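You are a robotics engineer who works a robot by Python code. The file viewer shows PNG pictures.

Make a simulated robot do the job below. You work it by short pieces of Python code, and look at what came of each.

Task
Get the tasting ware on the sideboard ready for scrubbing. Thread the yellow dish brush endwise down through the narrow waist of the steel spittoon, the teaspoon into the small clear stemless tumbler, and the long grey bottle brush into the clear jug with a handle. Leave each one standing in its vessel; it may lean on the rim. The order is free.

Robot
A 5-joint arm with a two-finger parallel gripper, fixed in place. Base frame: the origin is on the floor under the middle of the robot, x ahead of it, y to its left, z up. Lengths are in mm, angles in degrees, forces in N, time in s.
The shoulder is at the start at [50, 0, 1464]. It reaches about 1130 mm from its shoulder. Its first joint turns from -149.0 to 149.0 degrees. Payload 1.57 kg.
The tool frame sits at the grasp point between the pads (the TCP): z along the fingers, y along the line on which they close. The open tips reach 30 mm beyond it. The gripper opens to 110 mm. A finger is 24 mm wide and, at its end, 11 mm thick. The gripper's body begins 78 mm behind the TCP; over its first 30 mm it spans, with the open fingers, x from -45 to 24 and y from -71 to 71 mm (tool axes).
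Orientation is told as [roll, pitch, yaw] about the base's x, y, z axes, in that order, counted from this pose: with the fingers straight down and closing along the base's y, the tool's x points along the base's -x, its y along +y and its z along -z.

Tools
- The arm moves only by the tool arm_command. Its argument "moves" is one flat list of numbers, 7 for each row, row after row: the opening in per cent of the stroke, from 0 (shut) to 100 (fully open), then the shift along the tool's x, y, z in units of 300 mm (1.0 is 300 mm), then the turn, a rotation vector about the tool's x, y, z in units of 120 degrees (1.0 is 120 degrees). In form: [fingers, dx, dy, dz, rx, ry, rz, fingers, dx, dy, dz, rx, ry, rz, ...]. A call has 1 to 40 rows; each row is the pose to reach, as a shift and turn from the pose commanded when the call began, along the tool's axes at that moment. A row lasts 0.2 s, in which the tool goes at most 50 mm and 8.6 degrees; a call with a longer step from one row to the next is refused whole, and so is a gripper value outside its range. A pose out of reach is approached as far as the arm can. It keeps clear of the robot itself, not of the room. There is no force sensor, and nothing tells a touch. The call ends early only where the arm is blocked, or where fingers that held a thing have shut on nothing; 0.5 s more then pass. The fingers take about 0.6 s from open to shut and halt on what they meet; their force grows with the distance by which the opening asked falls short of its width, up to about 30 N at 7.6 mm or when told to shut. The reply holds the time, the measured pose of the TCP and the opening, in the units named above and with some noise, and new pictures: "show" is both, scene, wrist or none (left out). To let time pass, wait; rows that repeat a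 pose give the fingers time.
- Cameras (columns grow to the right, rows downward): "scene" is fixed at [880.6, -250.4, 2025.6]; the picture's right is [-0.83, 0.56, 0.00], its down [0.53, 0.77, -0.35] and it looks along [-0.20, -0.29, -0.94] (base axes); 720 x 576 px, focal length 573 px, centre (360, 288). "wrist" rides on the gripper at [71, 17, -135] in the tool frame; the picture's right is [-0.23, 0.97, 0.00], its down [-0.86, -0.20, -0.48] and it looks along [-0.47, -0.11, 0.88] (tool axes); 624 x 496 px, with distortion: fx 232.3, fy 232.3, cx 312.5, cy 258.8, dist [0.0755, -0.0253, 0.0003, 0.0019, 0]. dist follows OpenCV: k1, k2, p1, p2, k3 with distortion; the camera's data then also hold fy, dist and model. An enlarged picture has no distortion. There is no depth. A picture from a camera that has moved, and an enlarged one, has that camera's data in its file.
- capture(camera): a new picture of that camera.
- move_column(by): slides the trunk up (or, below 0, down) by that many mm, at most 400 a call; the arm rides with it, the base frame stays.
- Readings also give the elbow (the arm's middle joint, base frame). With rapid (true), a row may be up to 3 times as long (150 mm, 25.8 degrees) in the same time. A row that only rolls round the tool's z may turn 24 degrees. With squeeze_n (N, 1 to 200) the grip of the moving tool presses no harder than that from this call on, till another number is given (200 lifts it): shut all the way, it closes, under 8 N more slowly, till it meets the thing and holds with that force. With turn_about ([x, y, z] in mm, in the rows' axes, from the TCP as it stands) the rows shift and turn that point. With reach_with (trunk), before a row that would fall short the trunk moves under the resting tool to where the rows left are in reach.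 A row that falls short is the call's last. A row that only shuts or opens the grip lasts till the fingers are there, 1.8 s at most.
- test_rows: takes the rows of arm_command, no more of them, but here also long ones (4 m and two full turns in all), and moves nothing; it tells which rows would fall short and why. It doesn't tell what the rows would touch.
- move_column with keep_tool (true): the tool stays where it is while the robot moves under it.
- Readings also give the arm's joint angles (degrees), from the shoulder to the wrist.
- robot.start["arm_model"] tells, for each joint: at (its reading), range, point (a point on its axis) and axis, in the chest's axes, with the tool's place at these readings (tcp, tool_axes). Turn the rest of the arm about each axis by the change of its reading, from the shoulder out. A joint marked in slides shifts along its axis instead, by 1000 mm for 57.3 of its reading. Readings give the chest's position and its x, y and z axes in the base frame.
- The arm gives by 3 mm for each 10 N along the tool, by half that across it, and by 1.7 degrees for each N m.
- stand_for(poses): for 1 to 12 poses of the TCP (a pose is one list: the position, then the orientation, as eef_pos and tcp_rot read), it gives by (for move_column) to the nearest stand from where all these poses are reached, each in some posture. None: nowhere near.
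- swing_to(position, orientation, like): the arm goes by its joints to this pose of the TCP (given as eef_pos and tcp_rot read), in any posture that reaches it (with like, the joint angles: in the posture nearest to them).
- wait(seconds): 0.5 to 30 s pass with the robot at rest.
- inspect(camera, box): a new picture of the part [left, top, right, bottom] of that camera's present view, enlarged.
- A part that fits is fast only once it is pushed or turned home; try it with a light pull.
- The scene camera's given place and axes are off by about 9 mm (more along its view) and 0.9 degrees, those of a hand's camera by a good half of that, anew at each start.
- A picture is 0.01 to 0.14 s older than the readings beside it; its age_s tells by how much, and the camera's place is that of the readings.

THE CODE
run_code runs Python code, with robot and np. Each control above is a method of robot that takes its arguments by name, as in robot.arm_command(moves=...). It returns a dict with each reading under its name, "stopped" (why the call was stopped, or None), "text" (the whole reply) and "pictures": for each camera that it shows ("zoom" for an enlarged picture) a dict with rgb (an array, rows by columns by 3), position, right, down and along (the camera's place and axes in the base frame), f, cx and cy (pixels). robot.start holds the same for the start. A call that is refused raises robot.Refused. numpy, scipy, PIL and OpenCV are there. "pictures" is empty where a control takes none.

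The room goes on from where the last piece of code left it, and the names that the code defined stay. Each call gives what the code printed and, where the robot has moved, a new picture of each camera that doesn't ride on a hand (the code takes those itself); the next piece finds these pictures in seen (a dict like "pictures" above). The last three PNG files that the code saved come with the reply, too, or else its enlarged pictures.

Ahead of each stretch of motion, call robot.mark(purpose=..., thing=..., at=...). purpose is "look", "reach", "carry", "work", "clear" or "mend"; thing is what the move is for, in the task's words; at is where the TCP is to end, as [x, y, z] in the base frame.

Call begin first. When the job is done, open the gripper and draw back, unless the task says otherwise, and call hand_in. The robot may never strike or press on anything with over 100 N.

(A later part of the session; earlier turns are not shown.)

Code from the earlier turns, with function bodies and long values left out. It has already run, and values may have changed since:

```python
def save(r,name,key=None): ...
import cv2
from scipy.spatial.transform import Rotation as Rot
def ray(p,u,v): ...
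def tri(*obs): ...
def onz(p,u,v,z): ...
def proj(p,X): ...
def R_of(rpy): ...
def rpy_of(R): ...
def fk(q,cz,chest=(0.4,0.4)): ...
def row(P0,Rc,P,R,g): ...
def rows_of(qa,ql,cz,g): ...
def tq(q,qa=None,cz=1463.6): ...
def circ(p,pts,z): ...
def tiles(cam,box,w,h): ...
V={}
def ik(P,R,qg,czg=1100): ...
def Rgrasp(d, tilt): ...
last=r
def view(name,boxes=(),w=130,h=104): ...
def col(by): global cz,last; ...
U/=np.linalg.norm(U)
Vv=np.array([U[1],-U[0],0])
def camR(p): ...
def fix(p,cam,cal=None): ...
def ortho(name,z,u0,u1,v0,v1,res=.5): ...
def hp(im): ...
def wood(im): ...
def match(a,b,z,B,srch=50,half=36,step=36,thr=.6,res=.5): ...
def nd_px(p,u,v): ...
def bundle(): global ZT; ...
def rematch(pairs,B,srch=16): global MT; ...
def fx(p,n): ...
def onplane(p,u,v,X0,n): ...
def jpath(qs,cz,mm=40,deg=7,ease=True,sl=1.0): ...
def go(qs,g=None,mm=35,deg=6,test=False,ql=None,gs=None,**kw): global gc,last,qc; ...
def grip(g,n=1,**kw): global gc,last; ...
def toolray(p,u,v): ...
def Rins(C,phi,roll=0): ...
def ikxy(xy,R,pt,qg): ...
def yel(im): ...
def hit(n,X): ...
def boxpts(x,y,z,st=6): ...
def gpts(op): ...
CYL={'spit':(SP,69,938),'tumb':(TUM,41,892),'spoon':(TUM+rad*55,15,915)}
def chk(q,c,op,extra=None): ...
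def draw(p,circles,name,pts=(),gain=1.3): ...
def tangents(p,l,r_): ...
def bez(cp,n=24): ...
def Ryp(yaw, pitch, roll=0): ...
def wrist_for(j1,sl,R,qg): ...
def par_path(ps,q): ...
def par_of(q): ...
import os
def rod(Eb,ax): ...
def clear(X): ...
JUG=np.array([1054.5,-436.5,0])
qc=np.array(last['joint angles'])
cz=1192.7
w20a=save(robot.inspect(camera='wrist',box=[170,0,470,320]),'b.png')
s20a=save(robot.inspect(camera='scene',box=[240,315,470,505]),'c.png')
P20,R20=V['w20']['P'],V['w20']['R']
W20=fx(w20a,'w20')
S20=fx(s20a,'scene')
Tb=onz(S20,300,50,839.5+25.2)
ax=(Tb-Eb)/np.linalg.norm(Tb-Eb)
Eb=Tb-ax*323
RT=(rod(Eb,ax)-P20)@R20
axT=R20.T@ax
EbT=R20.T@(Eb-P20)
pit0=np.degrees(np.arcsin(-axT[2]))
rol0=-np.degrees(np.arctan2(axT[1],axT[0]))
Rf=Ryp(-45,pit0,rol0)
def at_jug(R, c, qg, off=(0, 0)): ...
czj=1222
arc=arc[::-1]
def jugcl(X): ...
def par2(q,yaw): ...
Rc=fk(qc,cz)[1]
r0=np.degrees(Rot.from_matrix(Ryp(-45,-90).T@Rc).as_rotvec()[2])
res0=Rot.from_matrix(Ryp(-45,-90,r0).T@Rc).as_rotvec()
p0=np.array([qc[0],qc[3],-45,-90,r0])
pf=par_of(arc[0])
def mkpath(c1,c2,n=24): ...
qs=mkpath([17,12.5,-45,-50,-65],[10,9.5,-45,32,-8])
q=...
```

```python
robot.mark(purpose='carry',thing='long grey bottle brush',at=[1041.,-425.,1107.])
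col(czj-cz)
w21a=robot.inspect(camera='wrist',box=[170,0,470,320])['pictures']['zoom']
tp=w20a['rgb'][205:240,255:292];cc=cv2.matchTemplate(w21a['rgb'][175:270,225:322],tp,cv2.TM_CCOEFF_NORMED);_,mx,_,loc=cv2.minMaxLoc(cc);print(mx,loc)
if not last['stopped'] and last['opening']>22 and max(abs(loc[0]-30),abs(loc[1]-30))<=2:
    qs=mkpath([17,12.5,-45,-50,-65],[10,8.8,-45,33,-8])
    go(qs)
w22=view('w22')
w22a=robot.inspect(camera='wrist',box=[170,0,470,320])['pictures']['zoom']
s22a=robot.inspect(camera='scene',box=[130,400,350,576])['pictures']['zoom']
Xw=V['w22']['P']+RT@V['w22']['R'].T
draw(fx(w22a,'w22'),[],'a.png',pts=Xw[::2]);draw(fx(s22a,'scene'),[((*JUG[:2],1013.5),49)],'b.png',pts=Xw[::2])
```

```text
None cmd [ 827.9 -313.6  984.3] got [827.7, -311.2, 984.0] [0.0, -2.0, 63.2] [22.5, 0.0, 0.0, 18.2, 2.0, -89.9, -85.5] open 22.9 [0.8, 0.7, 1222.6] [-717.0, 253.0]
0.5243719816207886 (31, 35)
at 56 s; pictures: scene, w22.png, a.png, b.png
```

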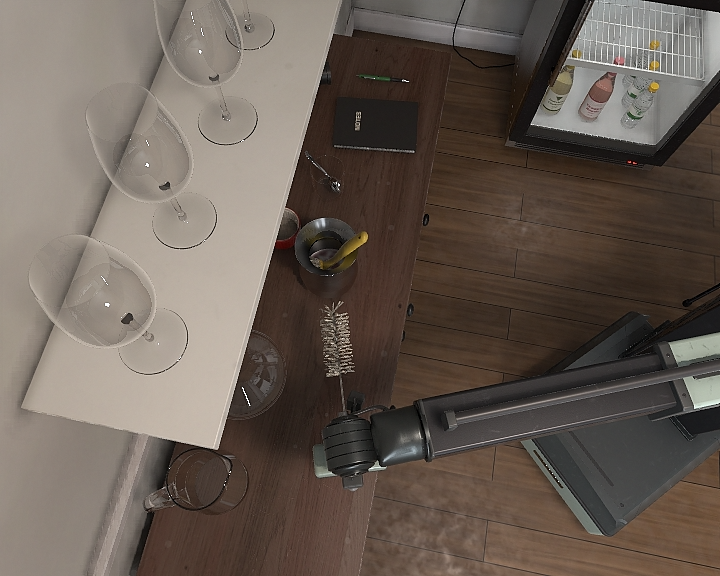

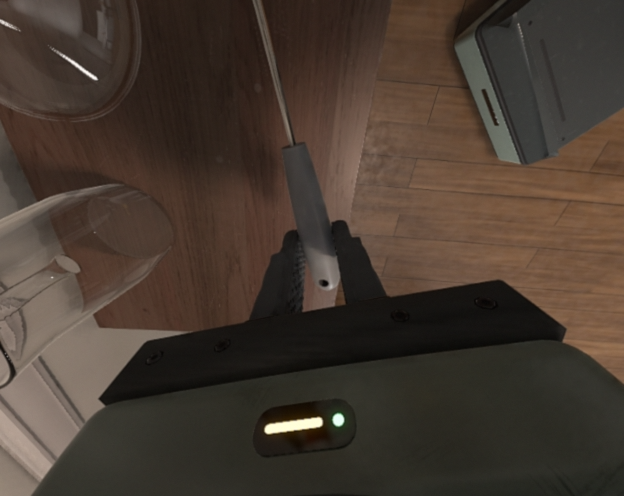

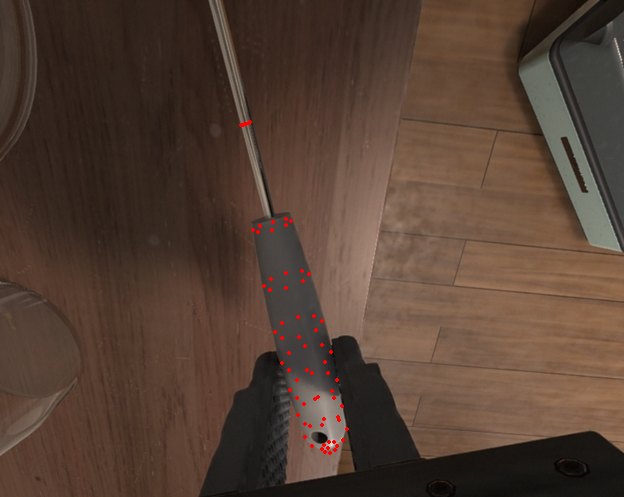

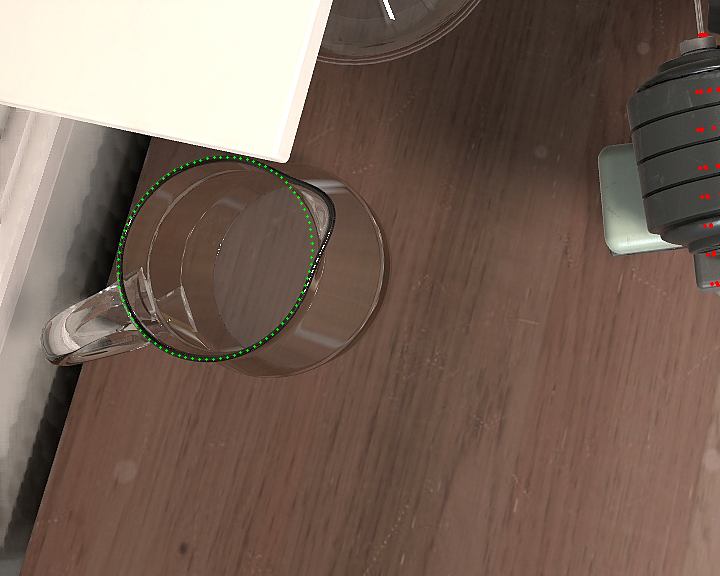

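```python
qs=mkpath([17,12.5,-45,-50,-65],[10,8.8,-45,33,-8])
go(qs)
w22=view('w22')
w22a=robot.inspect(camera='wrist',box=[170,0,470,320])['pictures']['zoom']
s22a=robot.inspect(camera='scene',box=[130,400,350,576])['pictures']['zoom']
Xw=V['w22']['P']+RT@V['w22']['R'].T
draw(fx(w22a,'w22'),[],'a.png',pts=Xw[::2]);draw(fx(s22a,'scene'),[((*JUG[:2],1013.5),49)],'b.png',pts=Xw[::2])
```

```text
None cmd [ 996.1 -338.6 1328.6] [-169.2  -62.9  123. ] [  13.3    0.     0.    17.  -133.6  -40.4  120.5] 
 got [996.2, -337.5, 1329.1] [-169.4, -62.8, 122.9] [13.2, 0.0, 0.0, 17.0, -133.4, -40.7, 120.3] open 22.9 t 63.4
at 63 s; pictures: scene, w22.png, a.png, b.png
```

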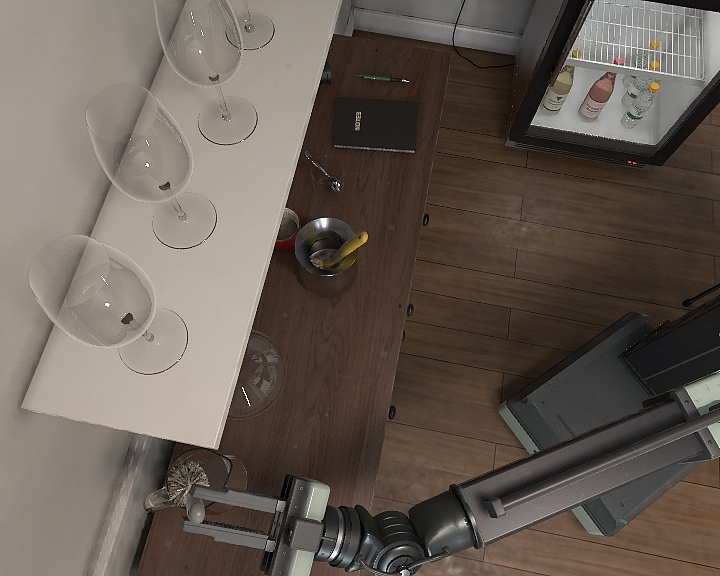

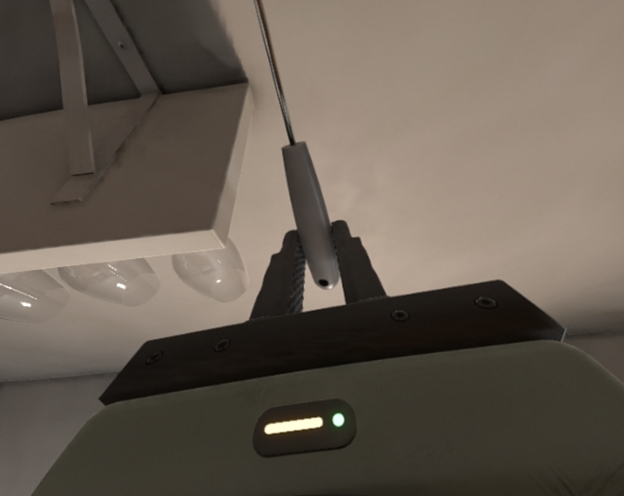

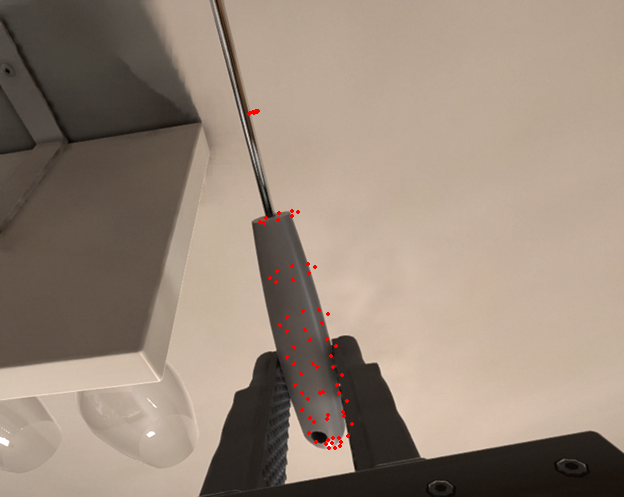

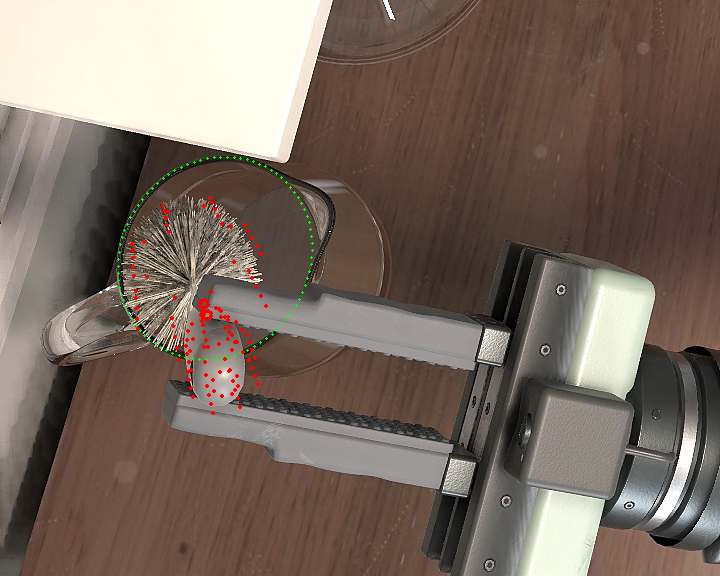

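```python
X,e=tri((fx(w22a,'w22'),161,380),(fx(s22a,'scene'),278,160));print(X@U,X@Vv,X[2],e)
X2,e=tri((fx(w22a,'w22'),140,350),(fx(s22a,'scene'),288,160));print(X2@U,X2@Vv,X2[2],e)
if X@U<410 and X2[2]>1298:
    go(arc[1:],mm=20,deg=2.5)
w23=view('w23')
s23a=robot.inspect(camera='scene',box=[120,400,340,576])['pictures']['zoom']
Xw=V['w23']['P']+RT@V['w23']['R'].T;print(Xw[:,2].min(),jugcl(Xw))
draw(fx(s23a,'scene'),[((*JUG[:2],1013.5),49)],'b.png',pts=Xw[::3])
```

```text
403.626462010506 957.3586133492656 1328.122620175204 [1.1, 1.1]
402.3645913336903 958.4524845873611 1309.499682190113 [0.8, 0.8]
None cmd [1041.4 -424.6 1253.5] [178.1 -82.4 136.9] [  17.4    0.     0.    19.7 -106.   -28.5  104.4] 
 got [1041.6, -423.9, 1253.5] [177.1, -82.3, 137.9] [17.3, 0.0, 0.0, 19.7, -106.1, -28.8, 104.6] open 22.9 t 66.0
957.5088168537009 13.0
at 66 s; pictures: scene, w23.png, b.png
```

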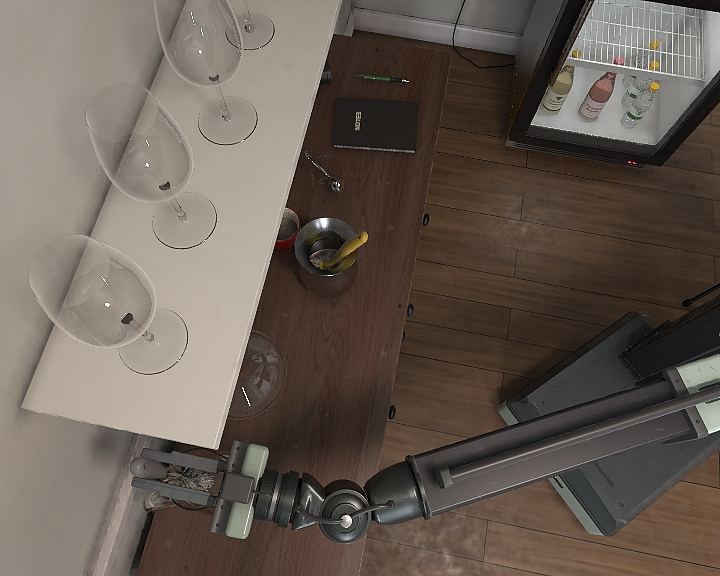

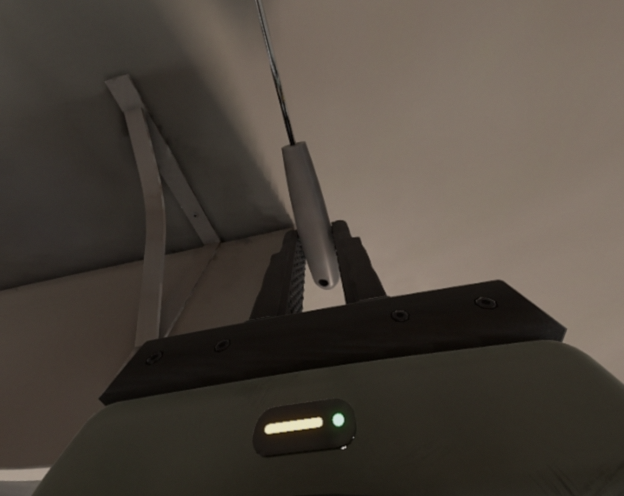

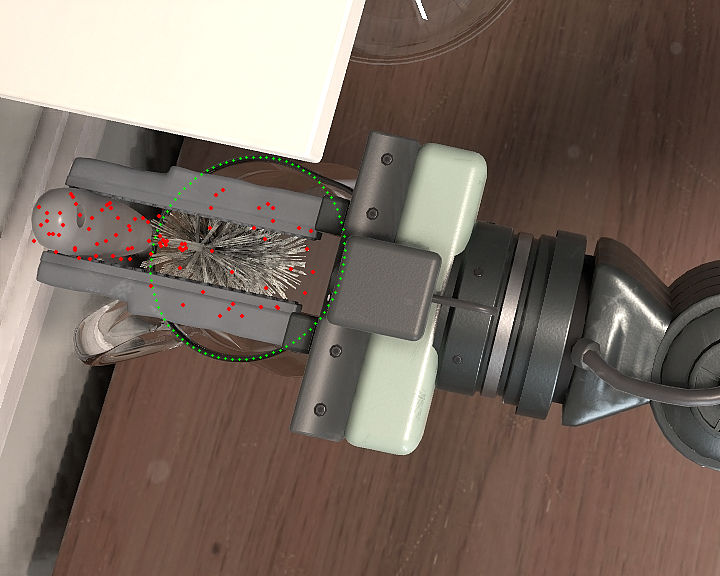

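```python
print(chk(qc,cz-148,66))
col(-147.5)
w24=view('w24')
s24a=save(robot.inspect(camera='scene',box=[130,420,290,548]),'b.png')
```

```text
{'jug': 69, 'spout': 71, 'jugb': 87}
None cmd [1041.4 -424.6 1106. ] got [1040.5, -423.8, 1105.8] [177.0, -82.3, 137.9] [17.3, 0.0, 0.0, 19.7, -106.1, -28.8, 104.6] open 22.9 [0.1, -0.5, 1075.2] [-569.0, 401.0]
at 68 s; pictures: scene, w24.png, b.png
```

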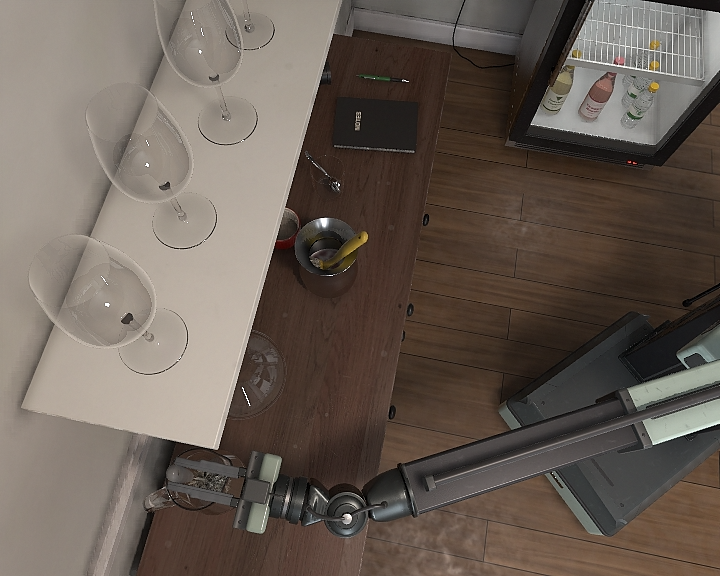

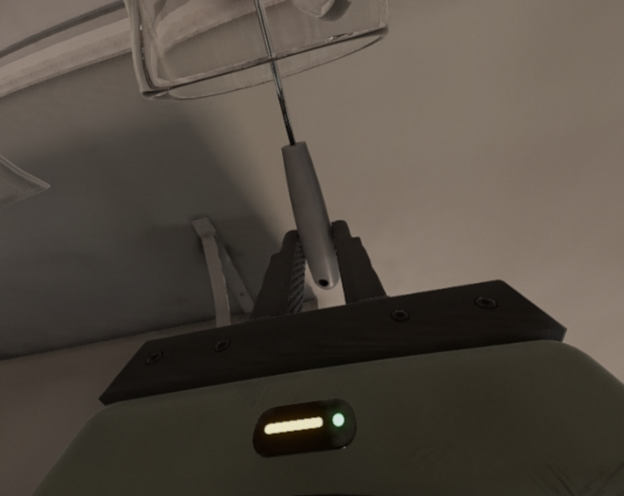

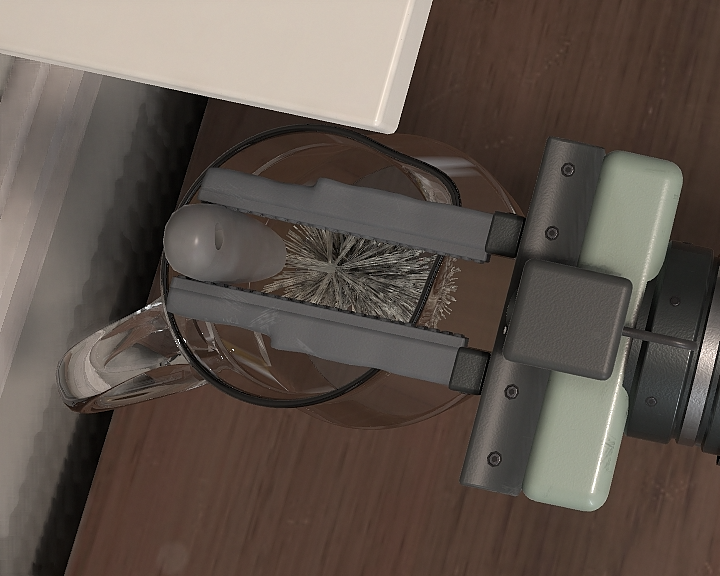

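```python
robot.mark(purpose='clear',thing='long grey bottle brush',at=[float(x) for x in last['eef_pos']])
grip(70)
w25=view('w25')
s25a=save(robot.inspect(camera='scene',box=[110,410,290,554]),'b.png')
```

```text
None [1040.8, -423.9, 1105.3] [177.2, -82.4, 137.7] open 77.0 t 69.5
at 70 s; pictures: scene, w25.png, b.png
```

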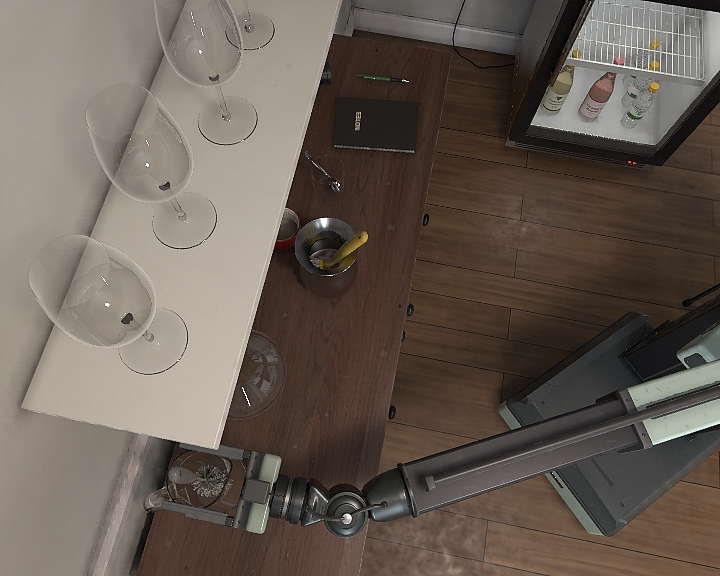

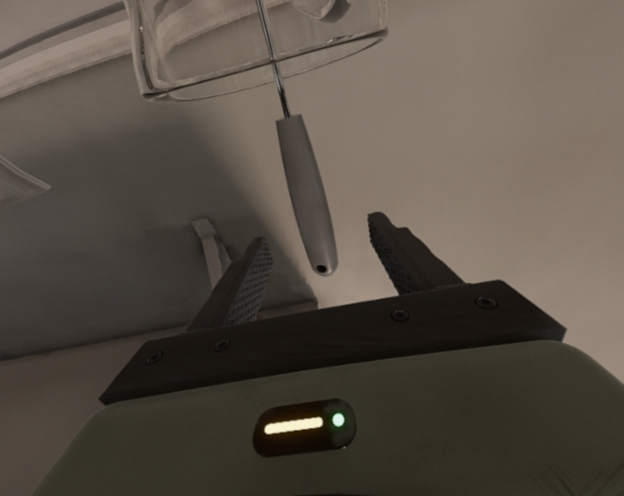

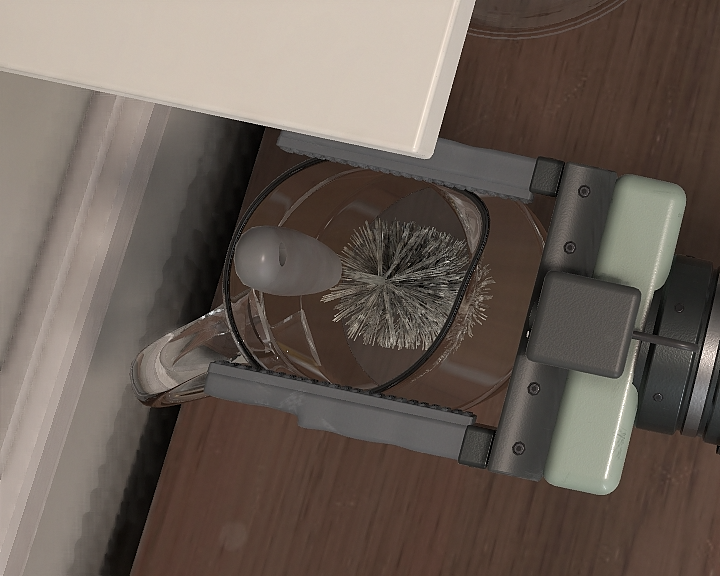

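```python
Pc,Rc=fk(qc,cz);qs=[];q=qc
for t in np.linspace(0,1,11)[1:]:
    q,_=ik(Pc-Vv*200*t,Rc,q);qs.append(q)
print(qs[-1],[min(chk(q,cz,77).values()) for q in qs])
robot.mark(purpose='clear',thing='long grey bottle brush',at=[float(x) for x in Pc-Vv*200])
go(qs,g=100)
w26=view('w26')
f1_=save(robot.inspect(camera='scene',box=[270,130,470,310]),'a.png')
f2_=save(robot.inspect(camera='scene',box=[130,300,410,540]),'b.png')
```

```text
[   9.6    0.     0.     9.9 -102.9  -36.1  100.8] [74, 77, 80, 84, 91, 102, 115, 129, 145, 161]
None cmd [ 900.7 -282.3 1106. ] [178.1 -82.4 136.9] [   9.6    0.     0.     9.9 -102.9  -36.1  100.8] 
 got [901.5, -281.0, 1105.7] [177.8, -82.6, 137.0] [9.5, 0.0, 0.0, 10.0, -102.5, -36.3, 100.4] open 110.0 t 72.5
at 73 s; pictures: scene, w26.png, a.png, b.png
```

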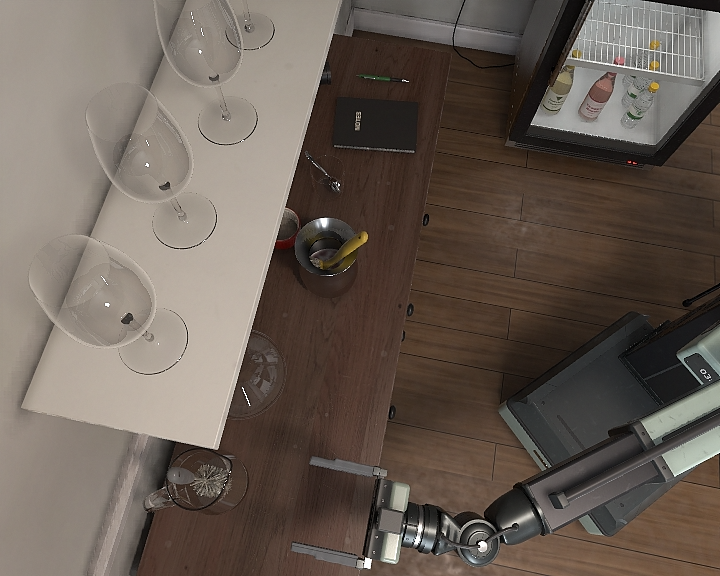

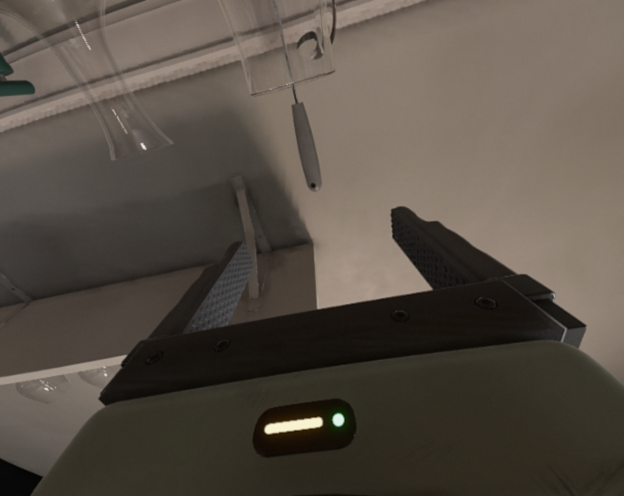

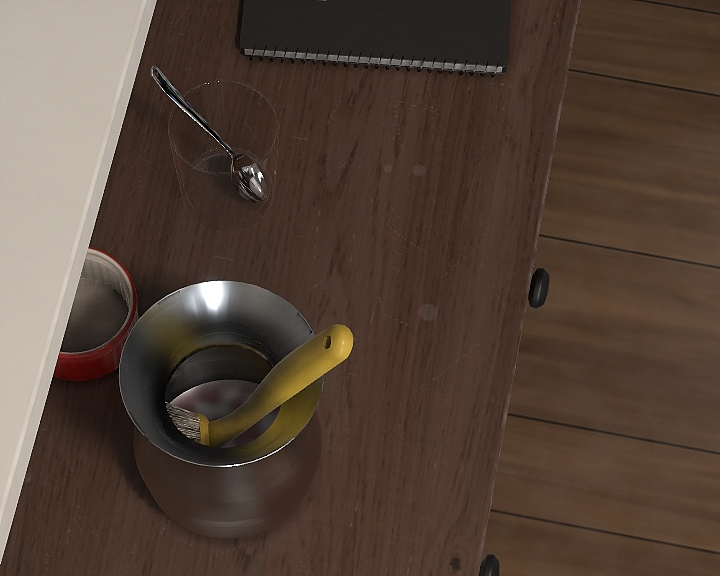

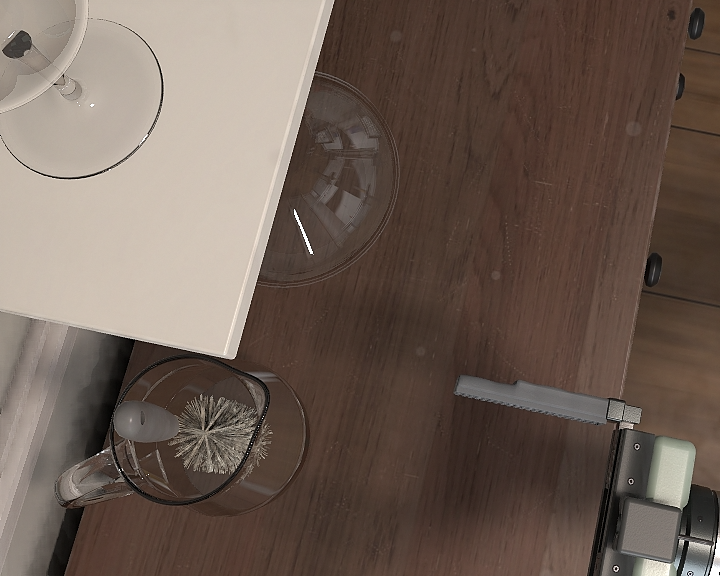

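Request:
hand_in()

```text
Handed in.
```

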